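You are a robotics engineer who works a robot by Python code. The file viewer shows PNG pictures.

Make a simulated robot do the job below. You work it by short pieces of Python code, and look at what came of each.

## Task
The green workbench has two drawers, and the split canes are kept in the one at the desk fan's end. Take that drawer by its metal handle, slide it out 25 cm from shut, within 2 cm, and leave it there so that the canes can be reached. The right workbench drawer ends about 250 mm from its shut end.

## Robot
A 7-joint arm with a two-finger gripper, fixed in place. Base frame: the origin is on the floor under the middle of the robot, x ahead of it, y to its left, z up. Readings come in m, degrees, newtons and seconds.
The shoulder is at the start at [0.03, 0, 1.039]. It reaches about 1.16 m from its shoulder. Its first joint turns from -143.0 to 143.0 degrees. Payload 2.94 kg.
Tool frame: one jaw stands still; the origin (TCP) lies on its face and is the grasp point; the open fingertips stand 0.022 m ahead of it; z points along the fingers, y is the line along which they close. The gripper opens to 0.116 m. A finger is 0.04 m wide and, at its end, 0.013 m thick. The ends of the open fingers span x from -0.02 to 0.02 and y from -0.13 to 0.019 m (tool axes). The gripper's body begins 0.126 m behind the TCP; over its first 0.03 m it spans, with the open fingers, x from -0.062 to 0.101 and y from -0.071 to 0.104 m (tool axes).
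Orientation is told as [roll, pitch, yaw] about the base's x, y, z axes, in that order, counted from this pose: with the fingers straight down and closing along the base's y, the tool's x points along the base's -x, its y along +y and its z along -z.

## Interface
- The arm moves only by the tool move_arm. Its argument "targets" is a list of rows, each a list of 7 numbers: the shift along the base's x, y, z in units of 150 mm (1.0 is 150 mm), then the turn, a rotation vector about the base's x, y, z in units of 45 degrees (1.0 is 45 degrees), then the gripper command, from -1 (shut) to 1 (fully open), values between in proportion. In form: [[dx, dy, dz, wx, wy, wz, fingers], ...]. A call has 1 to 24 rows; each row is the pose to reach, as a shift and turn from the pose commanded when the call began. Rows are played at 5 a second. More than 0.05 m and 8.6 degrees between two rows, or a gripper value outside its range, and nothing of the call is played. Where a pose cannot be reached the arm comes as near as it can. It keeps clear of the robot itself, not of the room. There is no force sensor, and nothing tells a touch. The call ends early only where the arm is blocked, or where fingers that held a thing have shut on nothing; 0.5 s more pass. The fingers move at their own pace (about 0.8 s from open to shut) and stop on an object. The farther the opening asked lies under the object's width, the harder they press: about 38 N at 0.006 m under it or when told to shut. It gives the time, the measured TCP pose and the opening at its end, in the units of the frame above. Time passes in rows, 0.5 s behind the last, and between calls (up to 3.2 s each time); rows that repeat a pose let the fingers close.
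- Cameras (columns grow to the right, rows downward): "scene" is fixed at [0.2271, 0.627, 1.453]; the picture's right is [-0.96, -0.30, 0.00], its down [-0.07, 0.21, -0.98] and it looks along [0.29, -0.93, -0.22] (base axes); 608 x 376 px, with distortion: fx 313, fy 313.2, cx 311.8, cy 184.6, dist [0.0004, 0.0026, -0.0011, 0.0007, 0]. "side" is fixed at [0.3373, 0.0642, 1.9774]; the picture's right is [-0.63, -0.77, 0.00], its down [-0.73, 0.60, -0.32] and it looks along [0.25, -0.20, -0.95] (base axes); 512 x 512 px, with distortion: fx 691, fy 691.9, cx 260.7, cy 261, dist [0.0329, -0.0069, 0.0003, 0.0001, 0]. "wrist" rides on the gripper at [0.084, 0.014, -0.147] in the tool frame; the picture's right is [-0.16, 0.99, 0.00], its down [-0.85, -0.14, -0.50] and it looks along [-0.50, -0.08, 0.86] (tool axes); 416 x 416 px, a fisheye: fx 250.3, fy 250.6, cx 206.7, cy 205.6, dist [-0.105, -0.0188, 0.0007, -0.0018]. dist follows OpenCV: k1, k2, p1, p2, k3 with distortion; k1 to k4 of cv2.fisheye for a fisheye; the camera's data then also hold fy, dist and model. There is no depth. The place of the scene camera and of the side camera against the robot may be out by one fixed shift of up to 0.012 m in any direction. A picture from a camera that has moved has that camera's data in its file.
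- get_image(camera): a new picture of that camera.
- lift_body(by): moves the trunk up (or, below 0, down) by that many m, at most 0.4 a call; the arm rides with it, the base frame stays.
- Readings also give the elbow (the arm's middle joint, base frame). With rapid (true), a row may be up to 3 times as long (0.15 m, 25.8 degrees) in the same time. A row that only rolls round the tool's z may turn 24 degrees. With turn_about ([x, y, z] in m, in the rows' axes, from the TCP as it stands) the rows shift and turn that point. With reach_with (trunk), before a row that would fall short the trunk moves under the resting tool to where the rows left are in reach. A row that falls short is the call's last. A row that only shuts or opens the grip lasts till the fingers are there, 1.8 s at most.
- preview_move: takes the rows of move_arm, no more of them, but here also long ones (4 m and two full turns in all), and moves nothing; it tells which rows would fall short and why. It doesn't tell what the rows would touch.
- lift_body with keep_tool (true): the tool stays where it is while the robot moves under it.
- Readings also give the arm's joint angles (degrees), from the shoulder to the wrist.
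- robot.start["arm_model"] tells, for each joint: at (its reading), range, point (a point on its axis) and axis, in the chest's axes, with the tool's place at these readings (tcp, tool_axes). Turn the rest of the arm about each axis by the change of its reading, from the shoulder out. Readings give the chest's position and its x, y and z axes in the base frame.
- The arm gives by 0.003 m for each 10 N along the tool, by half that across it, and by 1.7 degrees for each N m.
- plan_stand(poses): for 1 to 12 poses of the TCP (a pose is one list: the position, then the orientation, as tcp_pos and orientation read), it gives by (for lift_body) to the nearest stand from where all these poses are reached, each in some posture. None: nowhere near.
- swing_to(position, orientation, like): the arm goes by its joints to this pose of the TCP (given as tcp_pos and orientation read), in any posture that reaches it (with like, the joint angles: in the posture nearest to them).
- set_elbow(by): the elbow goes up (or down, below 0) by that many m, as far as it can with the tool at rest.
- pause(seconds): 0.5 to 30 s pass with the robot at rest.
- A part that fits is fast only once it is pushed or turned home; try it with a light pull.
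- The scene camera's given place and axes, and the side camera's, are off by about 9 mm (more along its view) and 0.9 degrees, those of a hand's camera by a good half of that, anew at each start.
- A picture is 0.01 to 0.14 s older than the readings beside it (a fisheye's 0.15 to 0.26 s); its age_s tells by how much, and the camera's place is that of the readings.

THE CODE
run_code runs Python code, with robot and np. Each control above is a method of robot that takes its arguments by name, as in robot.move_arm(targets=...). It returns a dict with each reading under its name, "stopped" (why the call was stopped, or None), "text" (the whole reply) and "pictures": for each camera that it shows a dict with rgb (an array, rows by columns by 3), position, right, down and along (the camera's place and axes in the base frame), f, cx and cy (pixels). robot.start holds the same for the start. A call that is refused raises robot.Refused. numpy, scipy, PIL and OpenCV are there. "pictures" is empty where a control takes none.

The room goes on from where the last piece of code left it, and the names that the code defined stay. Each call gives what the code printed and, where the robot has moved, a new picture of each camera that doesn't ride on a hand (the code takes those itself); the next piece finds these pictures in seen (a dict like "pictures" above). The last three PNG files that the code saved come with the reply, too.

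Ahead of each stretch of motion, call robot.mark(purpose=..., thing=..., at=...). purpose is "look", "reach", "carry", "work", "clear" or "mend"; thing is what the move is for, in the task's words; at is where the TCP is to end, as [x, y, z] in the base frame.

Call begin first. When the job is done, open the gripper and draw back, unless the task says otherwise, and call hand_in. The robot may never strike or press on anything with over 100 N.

Request:
begin()

```text
The code runs in /workdir/runs/start0.
time_s: 0.0
tcp_pos: [0.5336, -0.3213, 0.9934]
orientation: [0.1, 0.2, 0.0]
width: 0.1159
joint angles: [25.3, 15.8, 6.0, 16.1, -8.8, 22.6, -30.9]
elbow: [0.3644, -0.2203, 1.4182]
trunk travel left (down, up): [-0.217, 0.273]
chest position: [0.0022, -0.0009, 1.1222]
chest axes: [[1.0, 0.0004, -0.0018], [-0.0004, 1.0, 0.0013], [0.0018, -0.0013, 1.0]]
at 0 s; pictures: scene, side
```

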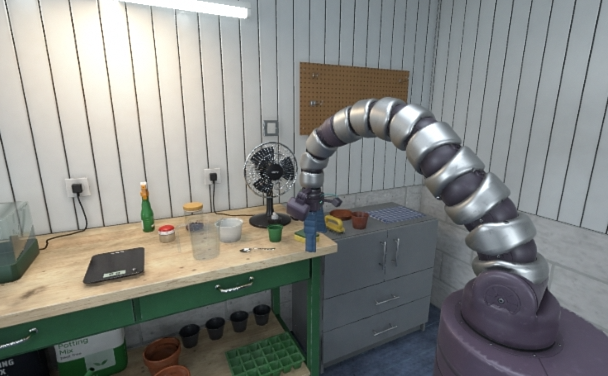

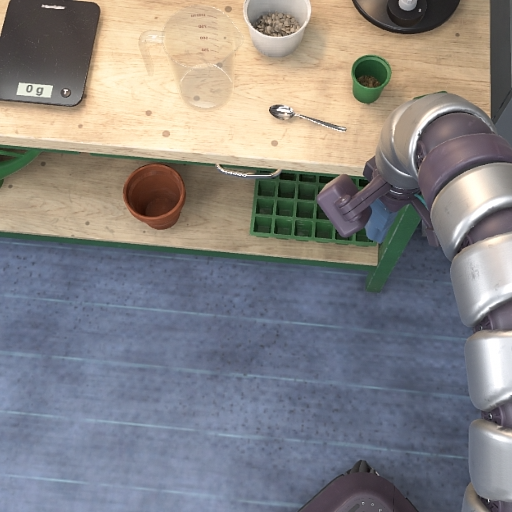

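```python
import cv2, json
from PIL import Image
print({k:v for k,v in robot.start.items() if k not in ('pictures',)})
P={}
for c in ['scene','side','wrist']:
    r=robot.get_image(camera=c)
    p=r['pictures'][c]; P[c]=p
    print(c,{k:v for k,v in p.items() if k!='rgb'})
def crop(p,box,s,name):
    im=Image.fromarray(np.asarray(p['rgb'] if isinstance(p,dict) else p).astype(np.uint8)).crop(box)
    im=im.resize((im.width*s,im.height*s),Image.BICUBIC); im.save(name)
crop(P['scene'],(0,180,380,376),3,'a.png')
crop(P['side'],(0,0,512,512),2,'b.png')
crop(P['wrist'],(0,0,416,416),2,'c.png')
```

```text
{'stopped': None, 'text': 'time_s: 0.0\ntcp_pos: [0.5336, -0.3213, 0.9934]\norientation: [0.1, 0.2, 0.0]\nwidth: 0.1159\njoint angles: [25.3, 15.8, 6.0, 16.1, -8.8, 22.6, -30.9]\nelbow: [0.3644, -0.2203, 1.4182]\ntrunk travel left (down, up): [-0.217, 0.273]\nchest position: [0.0022, -0.0009, 1.1222]\nchest axes: [[1.0, 0.0004, -0.0018], [-0.0004, 1.0, 0.0013], [0.0018, -0.0013, 1.0]]', 'time_s': 0.0, 'tcp_pos': [0.5336, -0.3213, 0.9934], 'orientation': [0.1, 0.2, 0.0], 'width': 0.1159, 'joint angles': [25.3, 15.8, 6.0, 16.1, -8.8, 22.6, -30.9], 'elbow': [0.3644, -0.2203, 1.4182], 'trunk travel left (down, up)': [-0.217, 0.273], 'chest position': [0.0022, -0.0009, 1.1222], 'chest axes': [[1.0, 0.0004, -0.0018], [-0.0004, 1.0, 0.0013], [0.0018, -0.0013, 1.0]], 'arm_model': {'at': [25.26, 15.77, 6.03, 16.12, -8.79, 22.59, -30.86], 'range': [[-141.0, 141.0], [-24.0, 37.0], [-36.0, 36.0], [-17.0, 37.0], [-164.0, 164.0], [-39.0, 39.0], [-172.0, 172.0]], 'point': [[0.0281, 0.0013, -0.084], [0.0767, -0.0215, 0.1249], [0.1639, -0.0705, 0.2173], [0.3617, -0.2184, 0.2967], [0.4159, -0.2508, 0.2711], [0.5287, -0.3182, 0.1374], [0.5289, -0.3183, 0.0774]], 'axis': [[0.0018, -0.0013, -1.0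], [1.2801, 2.7132, -0.0012], [1.229, -0.5805, -1.4671], [2.2235, 3.2765, 0.5662], [0.7958, -0.4752, -0.3754], [1.5379, 2.5758, -0.0004], [0.0025, -0.0017, -1.0]], 'slides': [False, False, False, False, False, False, False], 'tcp': [0.5294, -0.3186, -0.1255], 'tool_axes': [[-1.0, -0.0004, -0.0025], [-0.0004, 1.0, -0.0017], [0.0025, -0.0017, -1.0]]}}
scene {'position': array([0.2271, 0.627 , 1.453 ]), 'right': array([-0.9552, -0.296 ,  0.    ]), 'down': array([-0.0654,  0.211 , -0.9753]), 'along': array([ 0.2887, -0.9316, -0.2209]), 'f': 313.0, 'cx': 311.8, 'cy': 184.6, 'fy': 313.2, 'dist': array([ 0.0004,  0.0026, -0.0011,  0.0007,  0.    ]), 'model': 'radial', 'age_s': 0.043}
side {'position': array([0.3373, 0.0642, 1.9774]), 'right': array([-0.6347, -0.7728,  0.    ]), 'down': array([-0.7317,  0.6009, -0.3219]), 'along': array([ 0.2488, -0.2043, -0.9468]), 'f': 691.0, 'cx': 260.7, 'cy': 261.0, 'fy': 691.9, 'dist': array([ 0.0329, -0.0069,  0.0003,  0.0001,  0.    ]), 'model': 'radial', 'age_s': 0.04}
wrist {'position': array([ 0.4493, -0.3078,  1.1423]), 'right': array([0.1626, 0.9867, 0.0022]), 'down': array([ 0.8536, -0.1418,  0.5012]), 'along': array([ 0.4949, -0.0796, -0.8653]), 'f': 250.3, 'cx': 206.7, 'cy': 205.6, 'fy': 250.6, 'dist': array([-0.105 , -0.0188,  0.0007, -0.0018]), 'model': 'fisheye', 'age_s': 0.234}
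at 0 s; pictures: a.png, b.png, c.png
```

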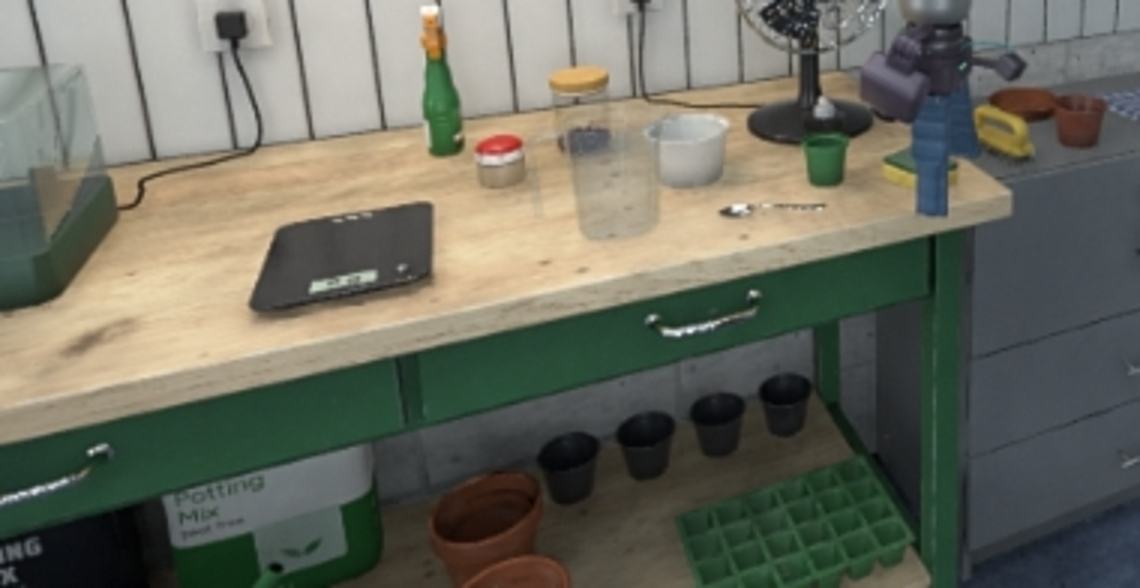

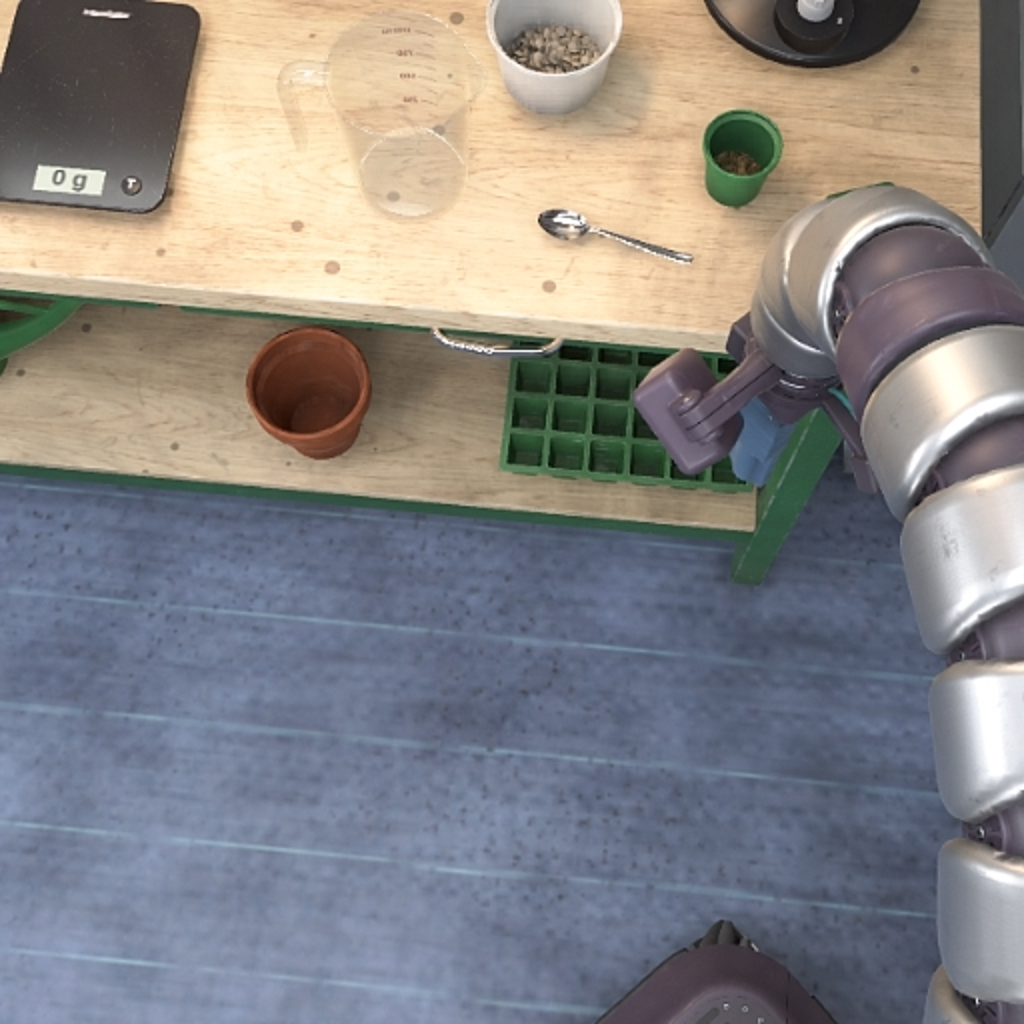

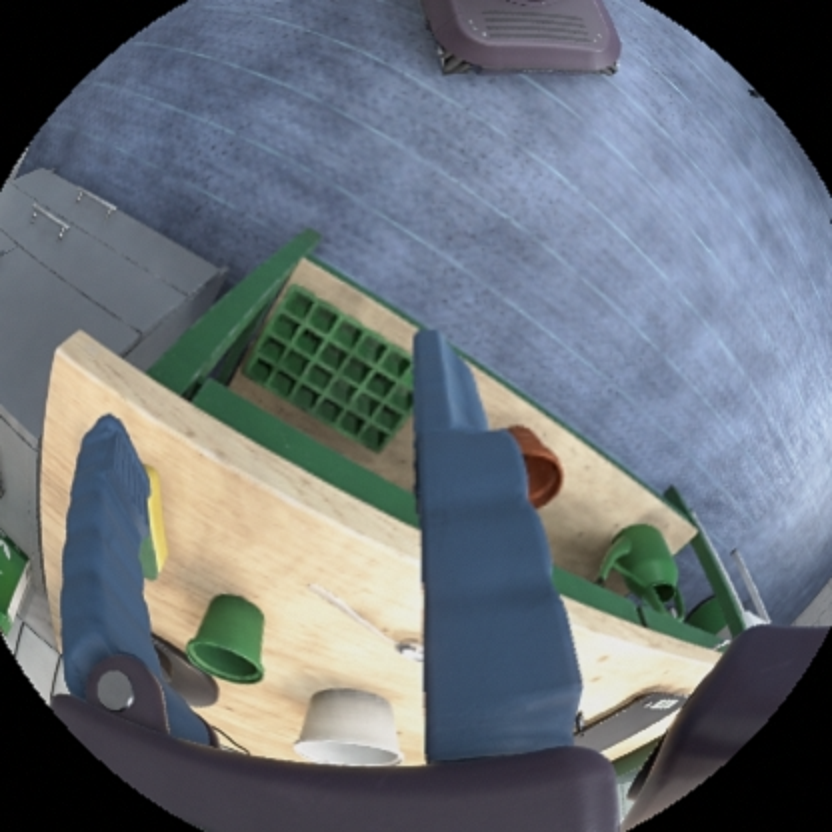

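```python
def avg(c,n=6):
    ims=[]
    for i in range(n):
        p=robot.get_image(camera=c)['pictures'][c]; ims.append(np.asarray(p['rgb']).astype(float))
    p=dict(p); p['rgb']=np.mean(ims,0); return p
def ray(p,u,v):
    K=np.array([[p['f'],0,p['cx']],[0,p['fy'],p['cy']],[0,0,1.]])
    pt=np.array([[[u,v]]],float)
    if p['model']=='fisheye': n=cv2.fisheye.undistortPoints(pt,K,np.array(p['dist']))[0,0]
    else: n=cv2.undistortPoints(pt,K,np.array(p['dist']))[0,0]
    d=n[0]*np.array(p['right'])+n[1]*np.array(p['down'])+np.array(p['along'])
    return np.array(p['position']),d/np.linalg.norm(d)
def proj(p,X):
    X=np.atleast_2d(np.array(X,float))-p['position']
    Xc=X@np.array([p['right'],p['down'],p['along']]).T
    K=np.array([[p['f'],0,p['cx']],[0,p['fy'],p['cy']],[0,0,1.]])
    if p['model']=='fisheye': uv,_=cv2.fisheye.projectPoints(Xc[:,None,:],np.zeros(3),np.zeros(3),K,np.array(p['dist']))
    else: uv,_=cv2.projectPoints(Xc[:,None,:],np.zeros(3),np.zeros(3),K,np.array(p['dist']))
    return uv[:,0,:]
def tri(rs):
    A=np.zeros((3,3));b=np.zeros(3)
    for o,d in rs:
        M=np.eye(3)-np.outer(d,d);A+=M;b+=M@o
    X=np.linalg.solve(A,b)
    return X,[float(np.linalg.norm(np.cross(X-o,d))) for o,d in rs]
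def onz(p,u,v,z):
    o,d=ray(p,u,v); return o+d*(z-o[2])/d[2]
P0={c:avg(c,3) for c in P}
crop(P0['scene'],(200,265,280,305),12,'a.png')
crop(P0['side'],(205,150,295,195),12,'b.png')
crop(P0['scene'],(270,220,360,300),10,'c.png')
```

```text
at 0 s; pictures: a.png, b.png, c.png
```

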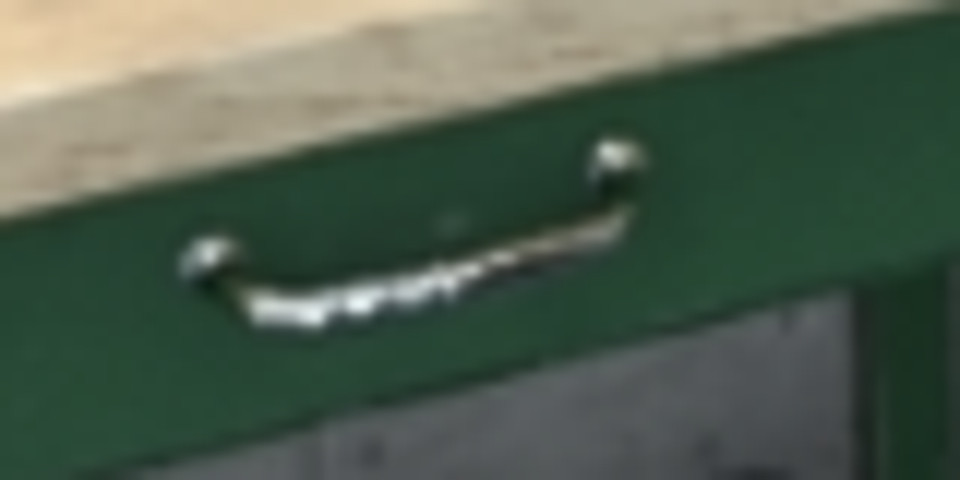

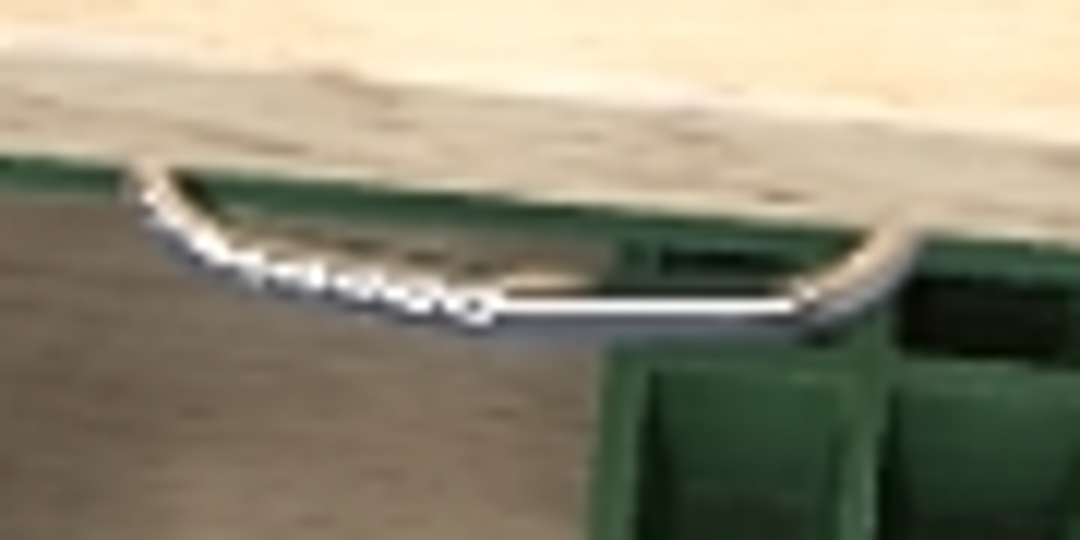

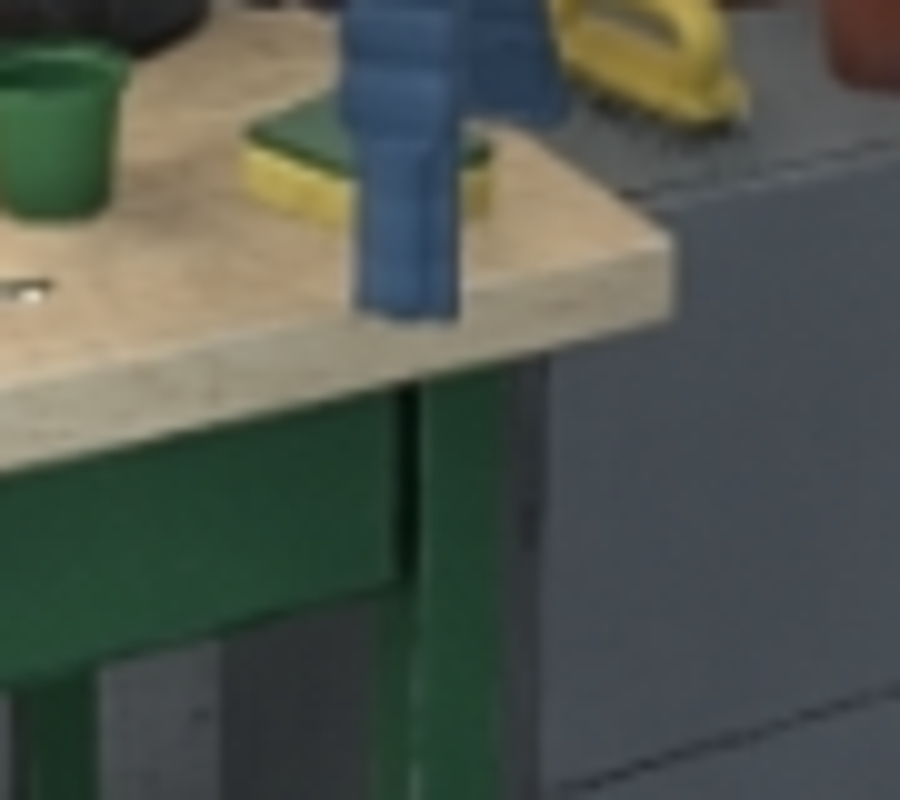

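```python
S,D,W=P0['scene'],P0['side'],P0['wrist']
F={
'hmid':[(S,237,288.1),(D,247,176)],
'corner top':[(S,336.5,243.2),(W,28,174.5)],
'corner bot':[(S,336.8,251.2),(W,39.5,165)],
'cup':[(S,274.8,226.3),(D,370.5,71),(W,112.5,330.5)],
'spoon end':[(S,274.8,248.5),(D,345.5,129),(W,155,293)],
'spoon bowl':[(S,244.5,249.5),(D,281,112),(W,206,324.5)],
'leg foot':[(D,380,291),(W,159,116)],
}
for k,v in F.items():
    X,e=tri([ray(*a) for a in v]); print(k,X.round(4),np.round(e,4))
    if len(v)==3:
        for i,j in [(0,1),(0,2),(1,2)]:
            X,e=tri([ray(*v[i]),ray(*v[j])]); print('   ',i,j,X.round(4),np.round(e,4))
print(proj(S,[0.5336,-0.3213+.01,0.9934-.022]),proj(D,[0.5336,-0.3213+.01,0.9934-.022]),proj(W,[0.5336,-0.3213,0.9934-.022]))
crop(D,(0,120,400,200),3,'a.png')
crop(W,(0,100,416,416),3,'b.png')
crop(S,(0,220,350,376),4,'c.png')
```

```text
hmid [ 0.781  -0.2637  0.8409] [0.0038 0.0038]
corner top [ 0.4836 -0.5169  0.948 ] [0.0051 0.0051]
corner bot [ 0.485  -0.5289  0.9081] [0.0058 0.0058]
cup [ 0.737  -0.5004  0.9862] [0.0107 0.003  0.0132]
    0 1 [ 0.7345 -0.4951  0.9997] [0.0003 0.0003]
    0 2 [ 0.7297 -0.4922  0.9897] [0.0115 0.0115]
    1 2 [ 0.7489 -0.5104  0.9657] [0.0039 0.0039]
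spoon end [ 0.7026 -0.4229  0.9313] [0.0054 0.0017 0.0069]
    0 1 [ 0.703  -0.4213  0.9371] [0.001 0.001]
    0 2 [ 0.7001 -0.4202  0.9327] [0.006 0.006]
    1 2 [ 0.7083 -0.4274  0.9185] [0.0025 0.0025]
spoon bowl [ 0.7996 -0.3636  0.933 ] [0.0123 0.0036 0.0108]
    0 1 [ 0.7942 -0.3516  0.9503] [0.0034 0.0034]
    0 2 [ 0.8021 -0.3672  0.932 ] [0.0113 0.0113]
    1 2 [ 0.8061 -0.367   0.916 ] [0.0003 0.0003]
leg foot [ 0.545  -0.497   0.2539] [0.0146 0.0146]
[[307.41306453 258.2816327 ]] [[366.93359247 231.81725117]] [[206.71408806 190.14058762]]
at 0 s; pictures: a.png, b.png, c.png
```

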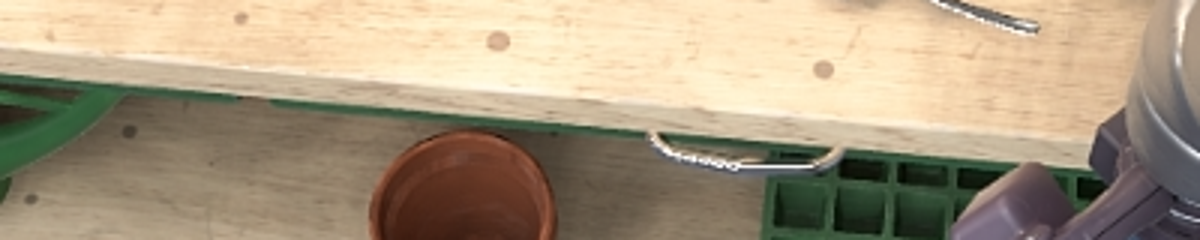

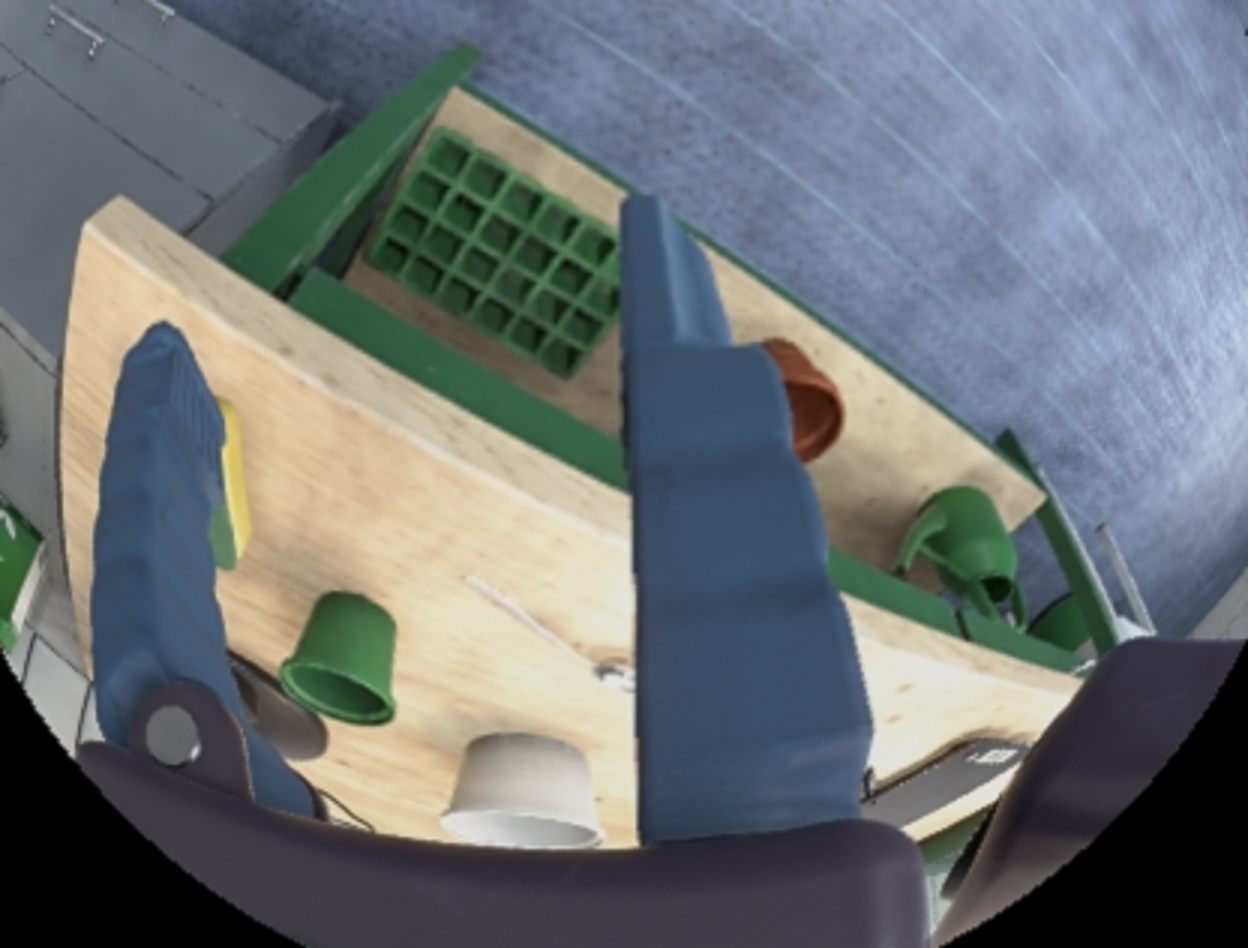

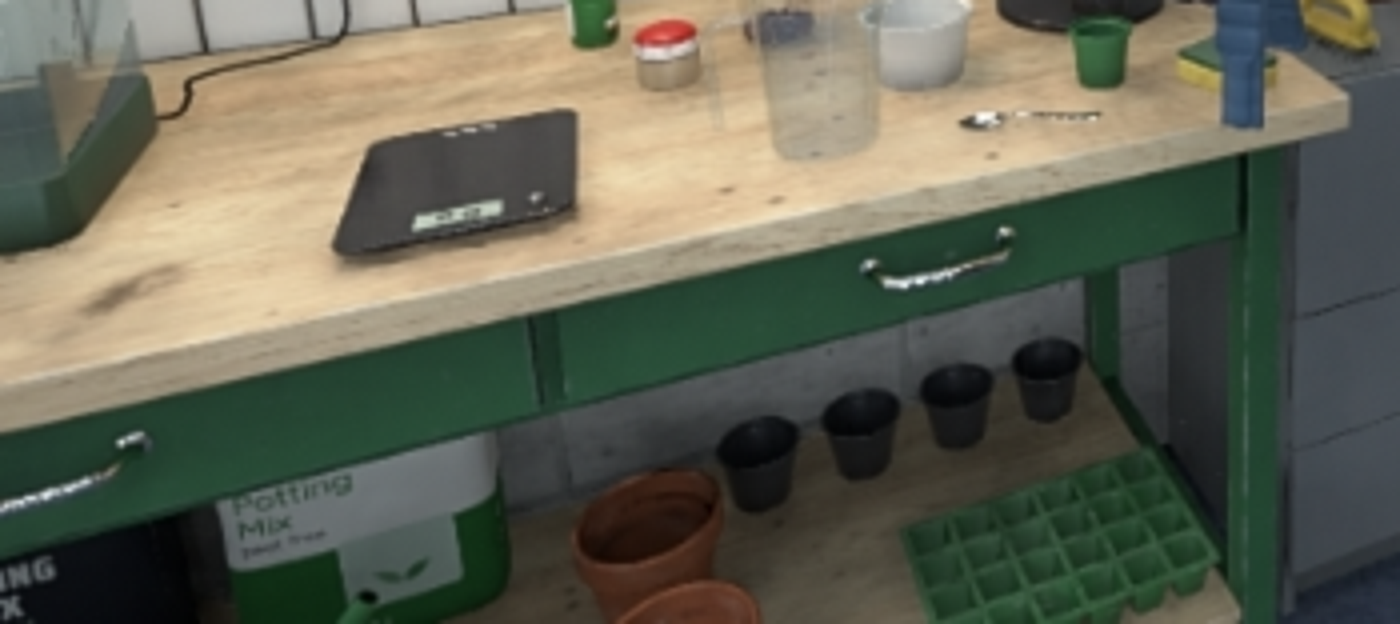

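```python
from scipy.spatial.transform import Rotation as Rot
def line(p,pts,z):
    X=np.array([onz(p,u,v,z) for u,v in pts]); d=X[-1]-X[0]
    print(X.round(3).tolist(), np.degrees(np.arctan2(d[1],d[0])).round(2))
line(D,[(1088/3-.5,120+168/3-.5),(0,120+74/3-.5)],0.89)
line(D,[(755/2,531/2),(0,463/2)],0.25)
line(S,[(336.8,251.2),(0,220+443/4-.5)],0.90)
line(S,[(336.5,243.2),(0,220+400/4-.5)],0.94)
line(W,[(39.5,165),(630/3,100+493/3),(1085/3,100+676/3)],0.89)
line(W,[(457/3,100+87/3),(1045/3,100+494/3)],0.25)
line(D,[(930/2,792/2),(0,707/2)],0.0)
print(proj(W,[0.5336-0.02,-0.3213,0.9934-.022]),proj(W,[0.5336-0.012,-0.3213,0.9934-.022]),proj(W,[0.781,-0.2637,0.835]))
print(onz(S,217,286,.841),onz(S,251,277.7,.841))
print(onz(D,217,164.5,.841),onz(D,279,169.5,.841))
help(robot.preview_move); help(robot.plan_stand)
```

```text
[[0.632, -0.406, 0.89], [1.08, 0.046, 0.89]] 45.2
[[0.586, -0.538, 0.25], [1.297, 0.176, 0.25]] 45.16
[[0.483, -0.548, 0.9], [1.218, 0.186, 0.9]] 44.97
[[0.483, -0.537, 0.94], [1.196, 0.19, 0.94]] 45.58
[[0.494, -0.544, 0.89], [0.687, -0.342, 0.89], [1.066, 0.05, 0.89]] 46.07
[[0.604, -0.535, 0.25], [1.508, 0.389, 0.25]] 45.65
[[0.18, -0.553, 0.0], [1.116, 0.395, 0.0]] 45.38
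[[202.26212911 166.04577374]] [[204.08722298 175.90756021]] [[260.40647977 273.87050794]]
[ 0.86192623 -0.25413179  0.841     ] [ 0.77185379 -0.34420455  0.841     ]
[ 0.82982132 -0.23720046  0.841     ] [ 0.7504098  -0.31807472  0.841     ]
Help on function call in module __main__:

call(**given)

Help on function call in module __main__:

call(**given)
at 0 s; pictures: none, as the robot has not moved
```

```python
th=np.radians(45.3)
t=np.array([np.cos(th),np.sin(th),0]); n=np.array([-np.sin(th),np.cos(th),0]); up=np.array([0,0,1.])
R0=np.diag([-1.,1,-1])
def Rof(o): return Rot.from_euler('xyz',o,degrees=True).as_matrix()@R0
def oof(R): return Rot.from_matrix(R@R0.T).as_euler('xyz',degrees=True)
def Rg(p,s=-1):
    p=np.radians(p); z=-n*np.cos(p)-up*np.sin(p); y=s*(up*np.cos(p)-n*np.sin(p)); return np.array([np.cross(y,z),y,z]).T
H=np.array([0.782,-0.265,0.83])
p0=np.array(robot.start['tcp_pos']); Rs=Rof(robot.start['orientation'])
def row(pc,Rc,p,R,g): return list((p-pc)/.15)+list(np.degrees(Rot.from_matrix(R@Rc.T).as_rotvec())/45)+[g]
for s in (-1,1):
  for p in (0,10,20,30,45):
    R=Rg(p,s); o=oof(R)
    pts=[H+n*.1,H,H+n*.125,H+n*.25,H+n*.32]
    print('==',s,p,o.round(1))
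    print(robot.plan_stand(poses=[list(x)+list(o) for x in pts])['text'])
    print(robot.preview_move(targets=[row(p0,Rs,x,R,0) for x in pts])['text'])
```

```text
== -1 0 [-90.    0.   45.3]
by: 0.0
every row is in reach
== -1 10 [-80.    0.   45.3]
by: 0.0
every row is in reach
== -1 20 [-70.    0.   45.3]
by: 0.0
every row is in reach
== -1 30 [-60.    0.   45.3]
by: 0.0
every row is in reach
== -1 45 [-45.    0.   45.3]
by: 0.0
every row is in reach
== 1 0 [  90.     0.  -134.7]
by: 0.0
every row is in reach
== 1 10 [  80.     0.  -134.7]
by: 0.0
every row is in reach
== 1 20 [  70.     0.  -134.7]
by: 0.0
every row is in reach
== 1 30 [  60.     0.  -134.7]
by: 0.0
every row is in reach
== 1 45 [  45.     0.  -134.7]
by: 0.0
every row is in reach
at 0 s; pictures: scene, side
```

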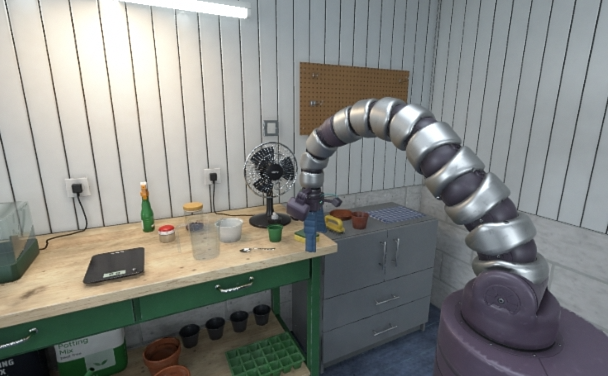

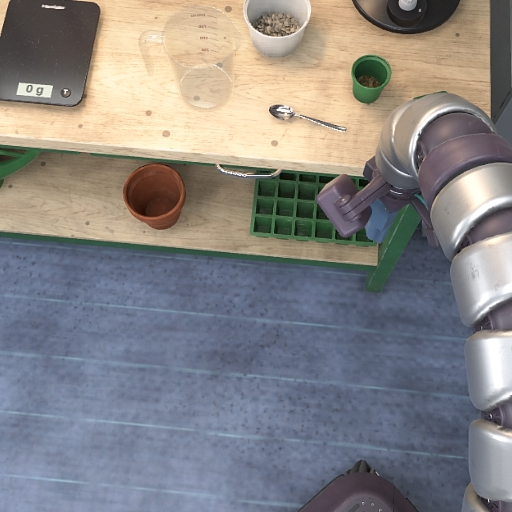

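```python
from scipy.optimize import least_squares
AM=robot.start['arm_model']; q0=np.array(AM['at']); rng=np.array(AM['range'])
Cp=np.array(robot.start['chest position']); Ca=np.array(robot.start['chest axes']).T
def fk(q):
    R=np.eye(3); T=np.zeros(3); pts=[]
    for i in range(7):
        pt=np.array(AM['point'][i]); ax=np.array(AM['axis'][i])
        pts.append(Cp+Ca@(R@pt+T))
        Ri=Rot.from_rotvec(ax*np.radians(q[i]-q0[i])).as_matrix()
        T=R@(pt-Ri@pt)+T; R=R@Ri
    return Cp+Ca@(R@np.array(AM['tcp'])+T), Ca@R@np.array(AM['tool_axes']).T, np.array(pts)
def ik(p,R,qi):
    def f(q):
        a,b,_=fk(q); return np.r_[(a-p)*1000,Rot.from_matrix(b@R.T).as_rotvec()*300,(q-qi)*0.02*np.linalg.norm(AM['axis'],axis=1)]
    r=least_squares(f,np.clip(qi,rng[:,0]+.01,rng[:,1]-.01),bounds=(rng[:,0],rng[:,1])); return r.x,np.linalg.norm(r.fun[:6])
def path(pa,Ra,pb,Rb,ctrl,N):
    rv=Rot.from_matrix(Rb@Ra.T).as_rotvec(); out=[]
    for i in range(1,N+1):
        u=i/N; s=0.5*u+0.5*(3*u*u-2*u**3)
        out.append(((1-s)**2*pa+2*s*(1-s)*ctrl+s*s*pb,Rot.from_rotvec(rv*s).as_matrix()@Ra,s))
    return out
for pit in (0,10,20,30):
    R=Rg(pit); pre=H-R[:,2]*0.09
    q=q0.copy()
    for p_,R_,s in path(p0,Rs,pre,R,H+n*.2+up*.08-t*.03,16): q,e=ik(p_,R_,q)
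    print(pit,'pre',q.round(0),round(e,2),fk(q)[2][3:].round(2).tolist())
    for d in (0,.08,.16,.25,.33):
        q,e=ik(H+n*d,R,q); print('   ',d,q.round(0),round(e,2),fk(q)[2][3].round(2))
print('start rel. handle: n',(p0-H)@n,'t',(p0-H)@t)
```

```text
0 pre [  23.   37.  -16.   12. -127.   28.   64.] 0.01 [[0.39, -0.02, 1.03], [0.41, -0.0, 0.97], [0.53, -0.02, 0.83], [0.57, -0.06, 0.83]]
    0 [   6.   37.   -2.    8. -132.   21.   62.] 23.45 [ 0.39 -0.03  1.01]
    0.08 [   5.   35.   -6.   14. -128.   27.   73.] 0.01 [0.41 0.01 1.04]
    0.16 [   1.   34.  -10.   19. -118.   30.   84.] 0.01 [0.42 0.06 1.07]
    0.25 [  -7.   34.  -13.   21. -102.   32.   93.] 0.0 [0.39 0.14 1.08]
    0.33 [-16.  34. -16.  22. -88.  32.  98.] 0.0 [0.35 0.21 1.07]
10 pre [  33.   33.  -26.   14. -112.   25.   61.] 0.0 [[0.39, -0.02, 1.1], [0.42, -0.0, 1.04], [0.53, -0.02, 0.89], [0.58, -0.06, 0.88]]
    0 [   6.   36.   -3.    6. -120.   17.   50.] 3.36 [ 0.4  -0.02  1.02]
    0.08 [  18.   33.  -16.   16. -118.   25.   71.] 0.02 [ 0.42 -0.    1.1 ]
    0.16 [  15.   32.  -21.   20. -107.   27.   82.] 0.01 [0.41 0.06 1.11]
    0.25 [  7.  31. -26.  22. -91.  28.  90.] 0.0 [0.38 0.14 1.12]
    0.33 [ -2.  32. -29.  23. -76.  28.  94.] 0.0 [0.33 0.2  1.12]
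20 pre [ 39.  30. -32.  14. -94.  21.  54.] 0.0 [[0.39, -0.02, 1.15], [0.42, -0.01, 1.09], [0.55, -0.03, 0.95], [0.59, -0.07, 0.93]]
    0 [  22.   34.  -13.    9. -107.   17.   42.] 0.03 [ 0.42 -0.05  1.08]
    0.08 [  37.   32.  -28.   13. -102.   21.   53.] 0.01 [ 0.39 -0.03  1.12]
    0.16 [ 36.  30. -36.  17. -90.  23.  65.] 0.01 [0.37 0.02 1.14]
    0.25 [ 17.  29. -36.  21. -78.  22.  84.] 0.01 [0.35 0.13 1.16]
    0.33 [  2.  29. -36.  23. -66.  22.  91.] 0.0 [0.31 0.21 1.15]
30 pre [ 39.  26. -34.  14. -73.  16.  42.] 0.0 [[0.39, -0.02, 1.19], [0.44, -0.01, 1.14], [0.56, -0.05, 1.01], [0.6, -0.09, 0.98]]
    0 [ 25.  31. -15.   9. -87.  15.  25.] 0.02 [ 0.43 -0.06  1.12]
    0.08 [ 40.  30. -31.  12. -83.  18.  40.] 0.01 [ 0.39 -0.04  1.14]
    0.16 [ 31.  27. -36.  18. -78.  17.  64.] 0.02 [0.38 0.04 1.18]
    0.25 [ 14.  26. -36.  23. -75.  17.  86.] 0.01 [0.35 0.15 1.18]
    0.33 [ -1.  27. -36.  26. -66.  16.  95.] 0.01 [0.3  0.22 1.18]
start rel. handle: n 0.13696146754182004 t -0.21474125455717866
at 0 s; pictures: none, as the robot has not moved
```

```python
RG=Rg(20); pre=H-RG[:,2]*0.09
def gw(w): return 2*w/0.116-1
pp=path(p0,Rs,pre,RG,H+n*.2+up*.09-t*.03,15)
rows=[row(p0,Rs,p_,R_,gw(0.116+(0.044-0.116)*min(1,s*1.5))) for p_,R_,s in pp]
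pv=robot.preview_move(targets=rows); print(pv['text'])
if 'every row is in reach' in pv['text']:
    robot.mark(purpose='reach',thing='metal handle of the right workbench drawer',at=[float(x) for x in pre])
    r=robot.move_arm(targets=rows); print(r['text'],r['stopped'])
    pc,Rc=pre.copy(),RG.copy()
    P1={c:avg(c,3) for c in P}
    crop(P1['wrist'],(0,0,416,416),2,'a.png')
    crop(P1['side'],(180,130,340,290),6,'b.png')
    crop(P1['scene'],(180,240,340,360),6,'c.png')
```

```text
every row is in reach
time_s: 4.2
tcp_pos: [0.7205, -0.2045, 0.8636]
orientation: [-70.1, -0.1, 45.5]
width: 0.0438
joint angles: [32.6, 24.0, -34.9, 20.7, -90.8, 17.4, 76.6]
elbow: [0.4151, 0.0373, 1.1688]
joints allow a turn about the tool's z of: [90.0, -250.0]
trunk travel left (down, up): [-0.217, 0.273]
chest position: [0.0026, -0.0004, 1.1223]
chest axes: [[1.0, 0.0, -0.002], [0.0, 1.0, 0.0002], [0.002, -0.0002, 1.0]] None
at 4 s; pictures: scene, side, a.png, b.png, c.png
```

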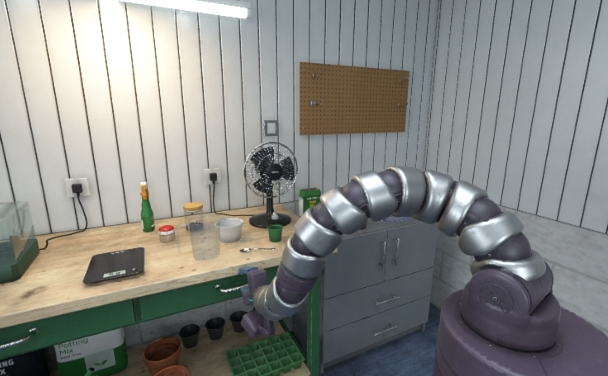

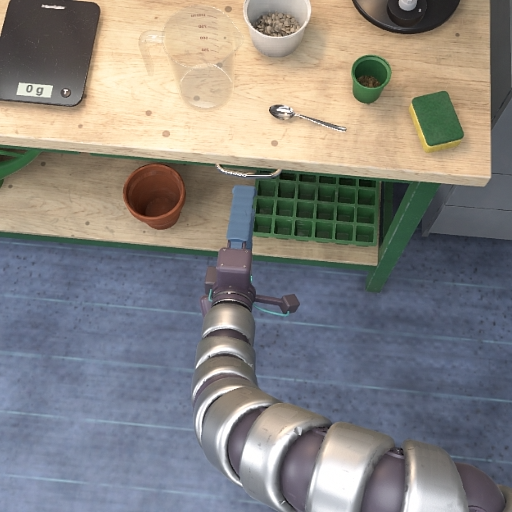

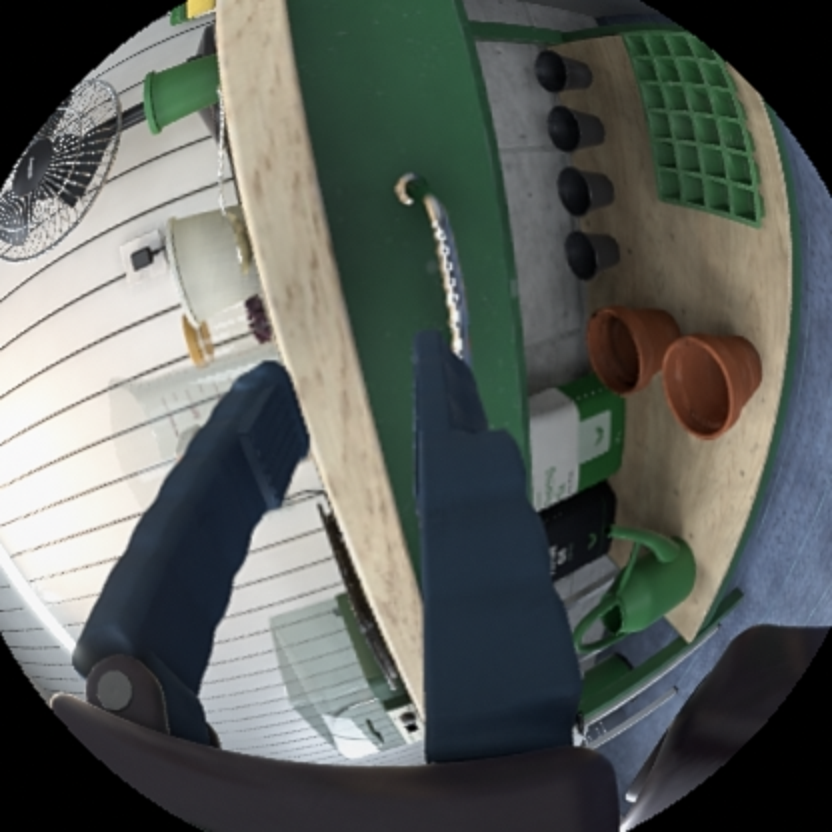

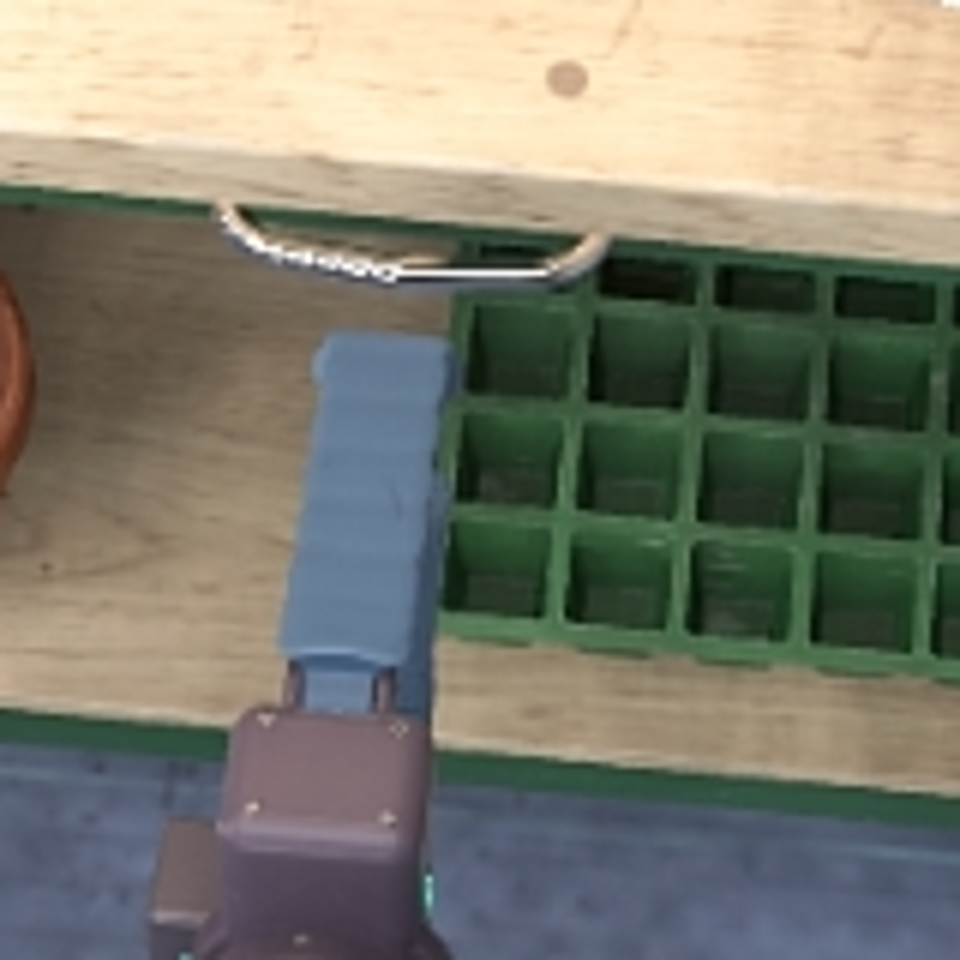

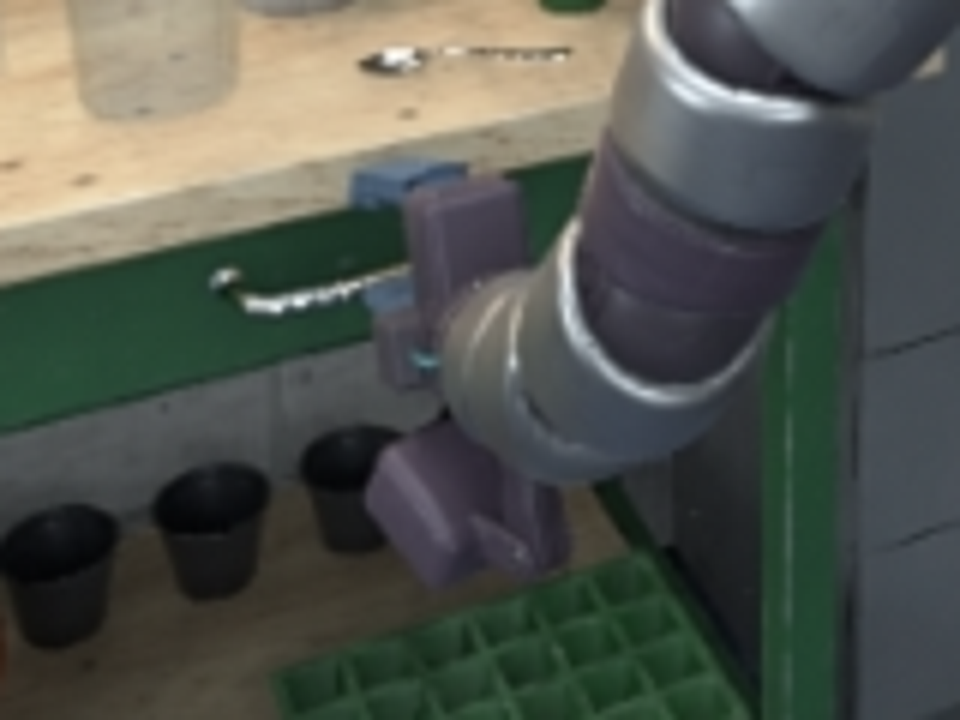

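```python
r1=r; W1,D1,S1=P1['wrist'],P1['side'],P1['scene']
p1=np.array(r1['tcp_pos']); R1=Rof(r1['orientation'])
def gam(p,g=0.65): return 255*(np.asarray(p['rgb'])/255.)**g
crop(gam(W1),(120,70,280,260),6,'a.png')
crop(gam(W1),(250,0,416,230),5,'b.png')
crop(gam(D1),(110,150,510,300),3,'c.png')
for y in (0,-.044,-.057):
    print(y,proj(D1,[p1+R1@np.array([x,y,.022]) for x in (-.02,.02)]).round(1).tolist())
print(proj(W1,[p1+R1@np.array([.02,0,z]) for z in (.022,0,-.05,-.1)]).round(1).tolist())
for z in (.81,.82,.83,.84):
    print(z,proj(W1,[onz(D,u,v,z) for u,v in [(279,169.5),(272,175.8),(259,176),(247,176),(236,173.5)]]).round(1).tolist(), onz(D,247,176,z).round(4))
```

```text
0 [[230.3, 203.0], [252.9, 204.9]]
-0.044 [[230.2, 185.3], [253.5, 187.2]]
-0.057 [[230.2, 179.9], [253.6, 181.8]]
[[203.2, 166.5], [202.7, 178.8], [201.1, 222.6], [198.2, 309.6]]
0.81 [[208.3, 98.3], [214.8, 109.2], [219.2, 130.8], [223.0, 150.6], [224.6, 167.4]] [ 0.7892 -0.2739  0.81  ]
0.82 [[201.1, 100.0], [207.4, 111.2], [212.1, 133.2], [216.1, 153.3], [217.9, 170.3]] [ 0.7854 -0.271   0.82  ]
0.83 [[193.5, 101.8], [199.6, 113.3], [204.4, 135.7], [208.7, 156.3], [210.8, 173.5]] [ 0.7815 -0.2681  0.83  ]
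0.84 [[185.5, 103.8], [191.3, 115.6], [196.4, 138.5], [200.8, 159.5], [203.3, 176.9]] [ 0.7776 -0.2652  0.84  ]
at 4 s; pictures: a.png, b.png, c.png
```

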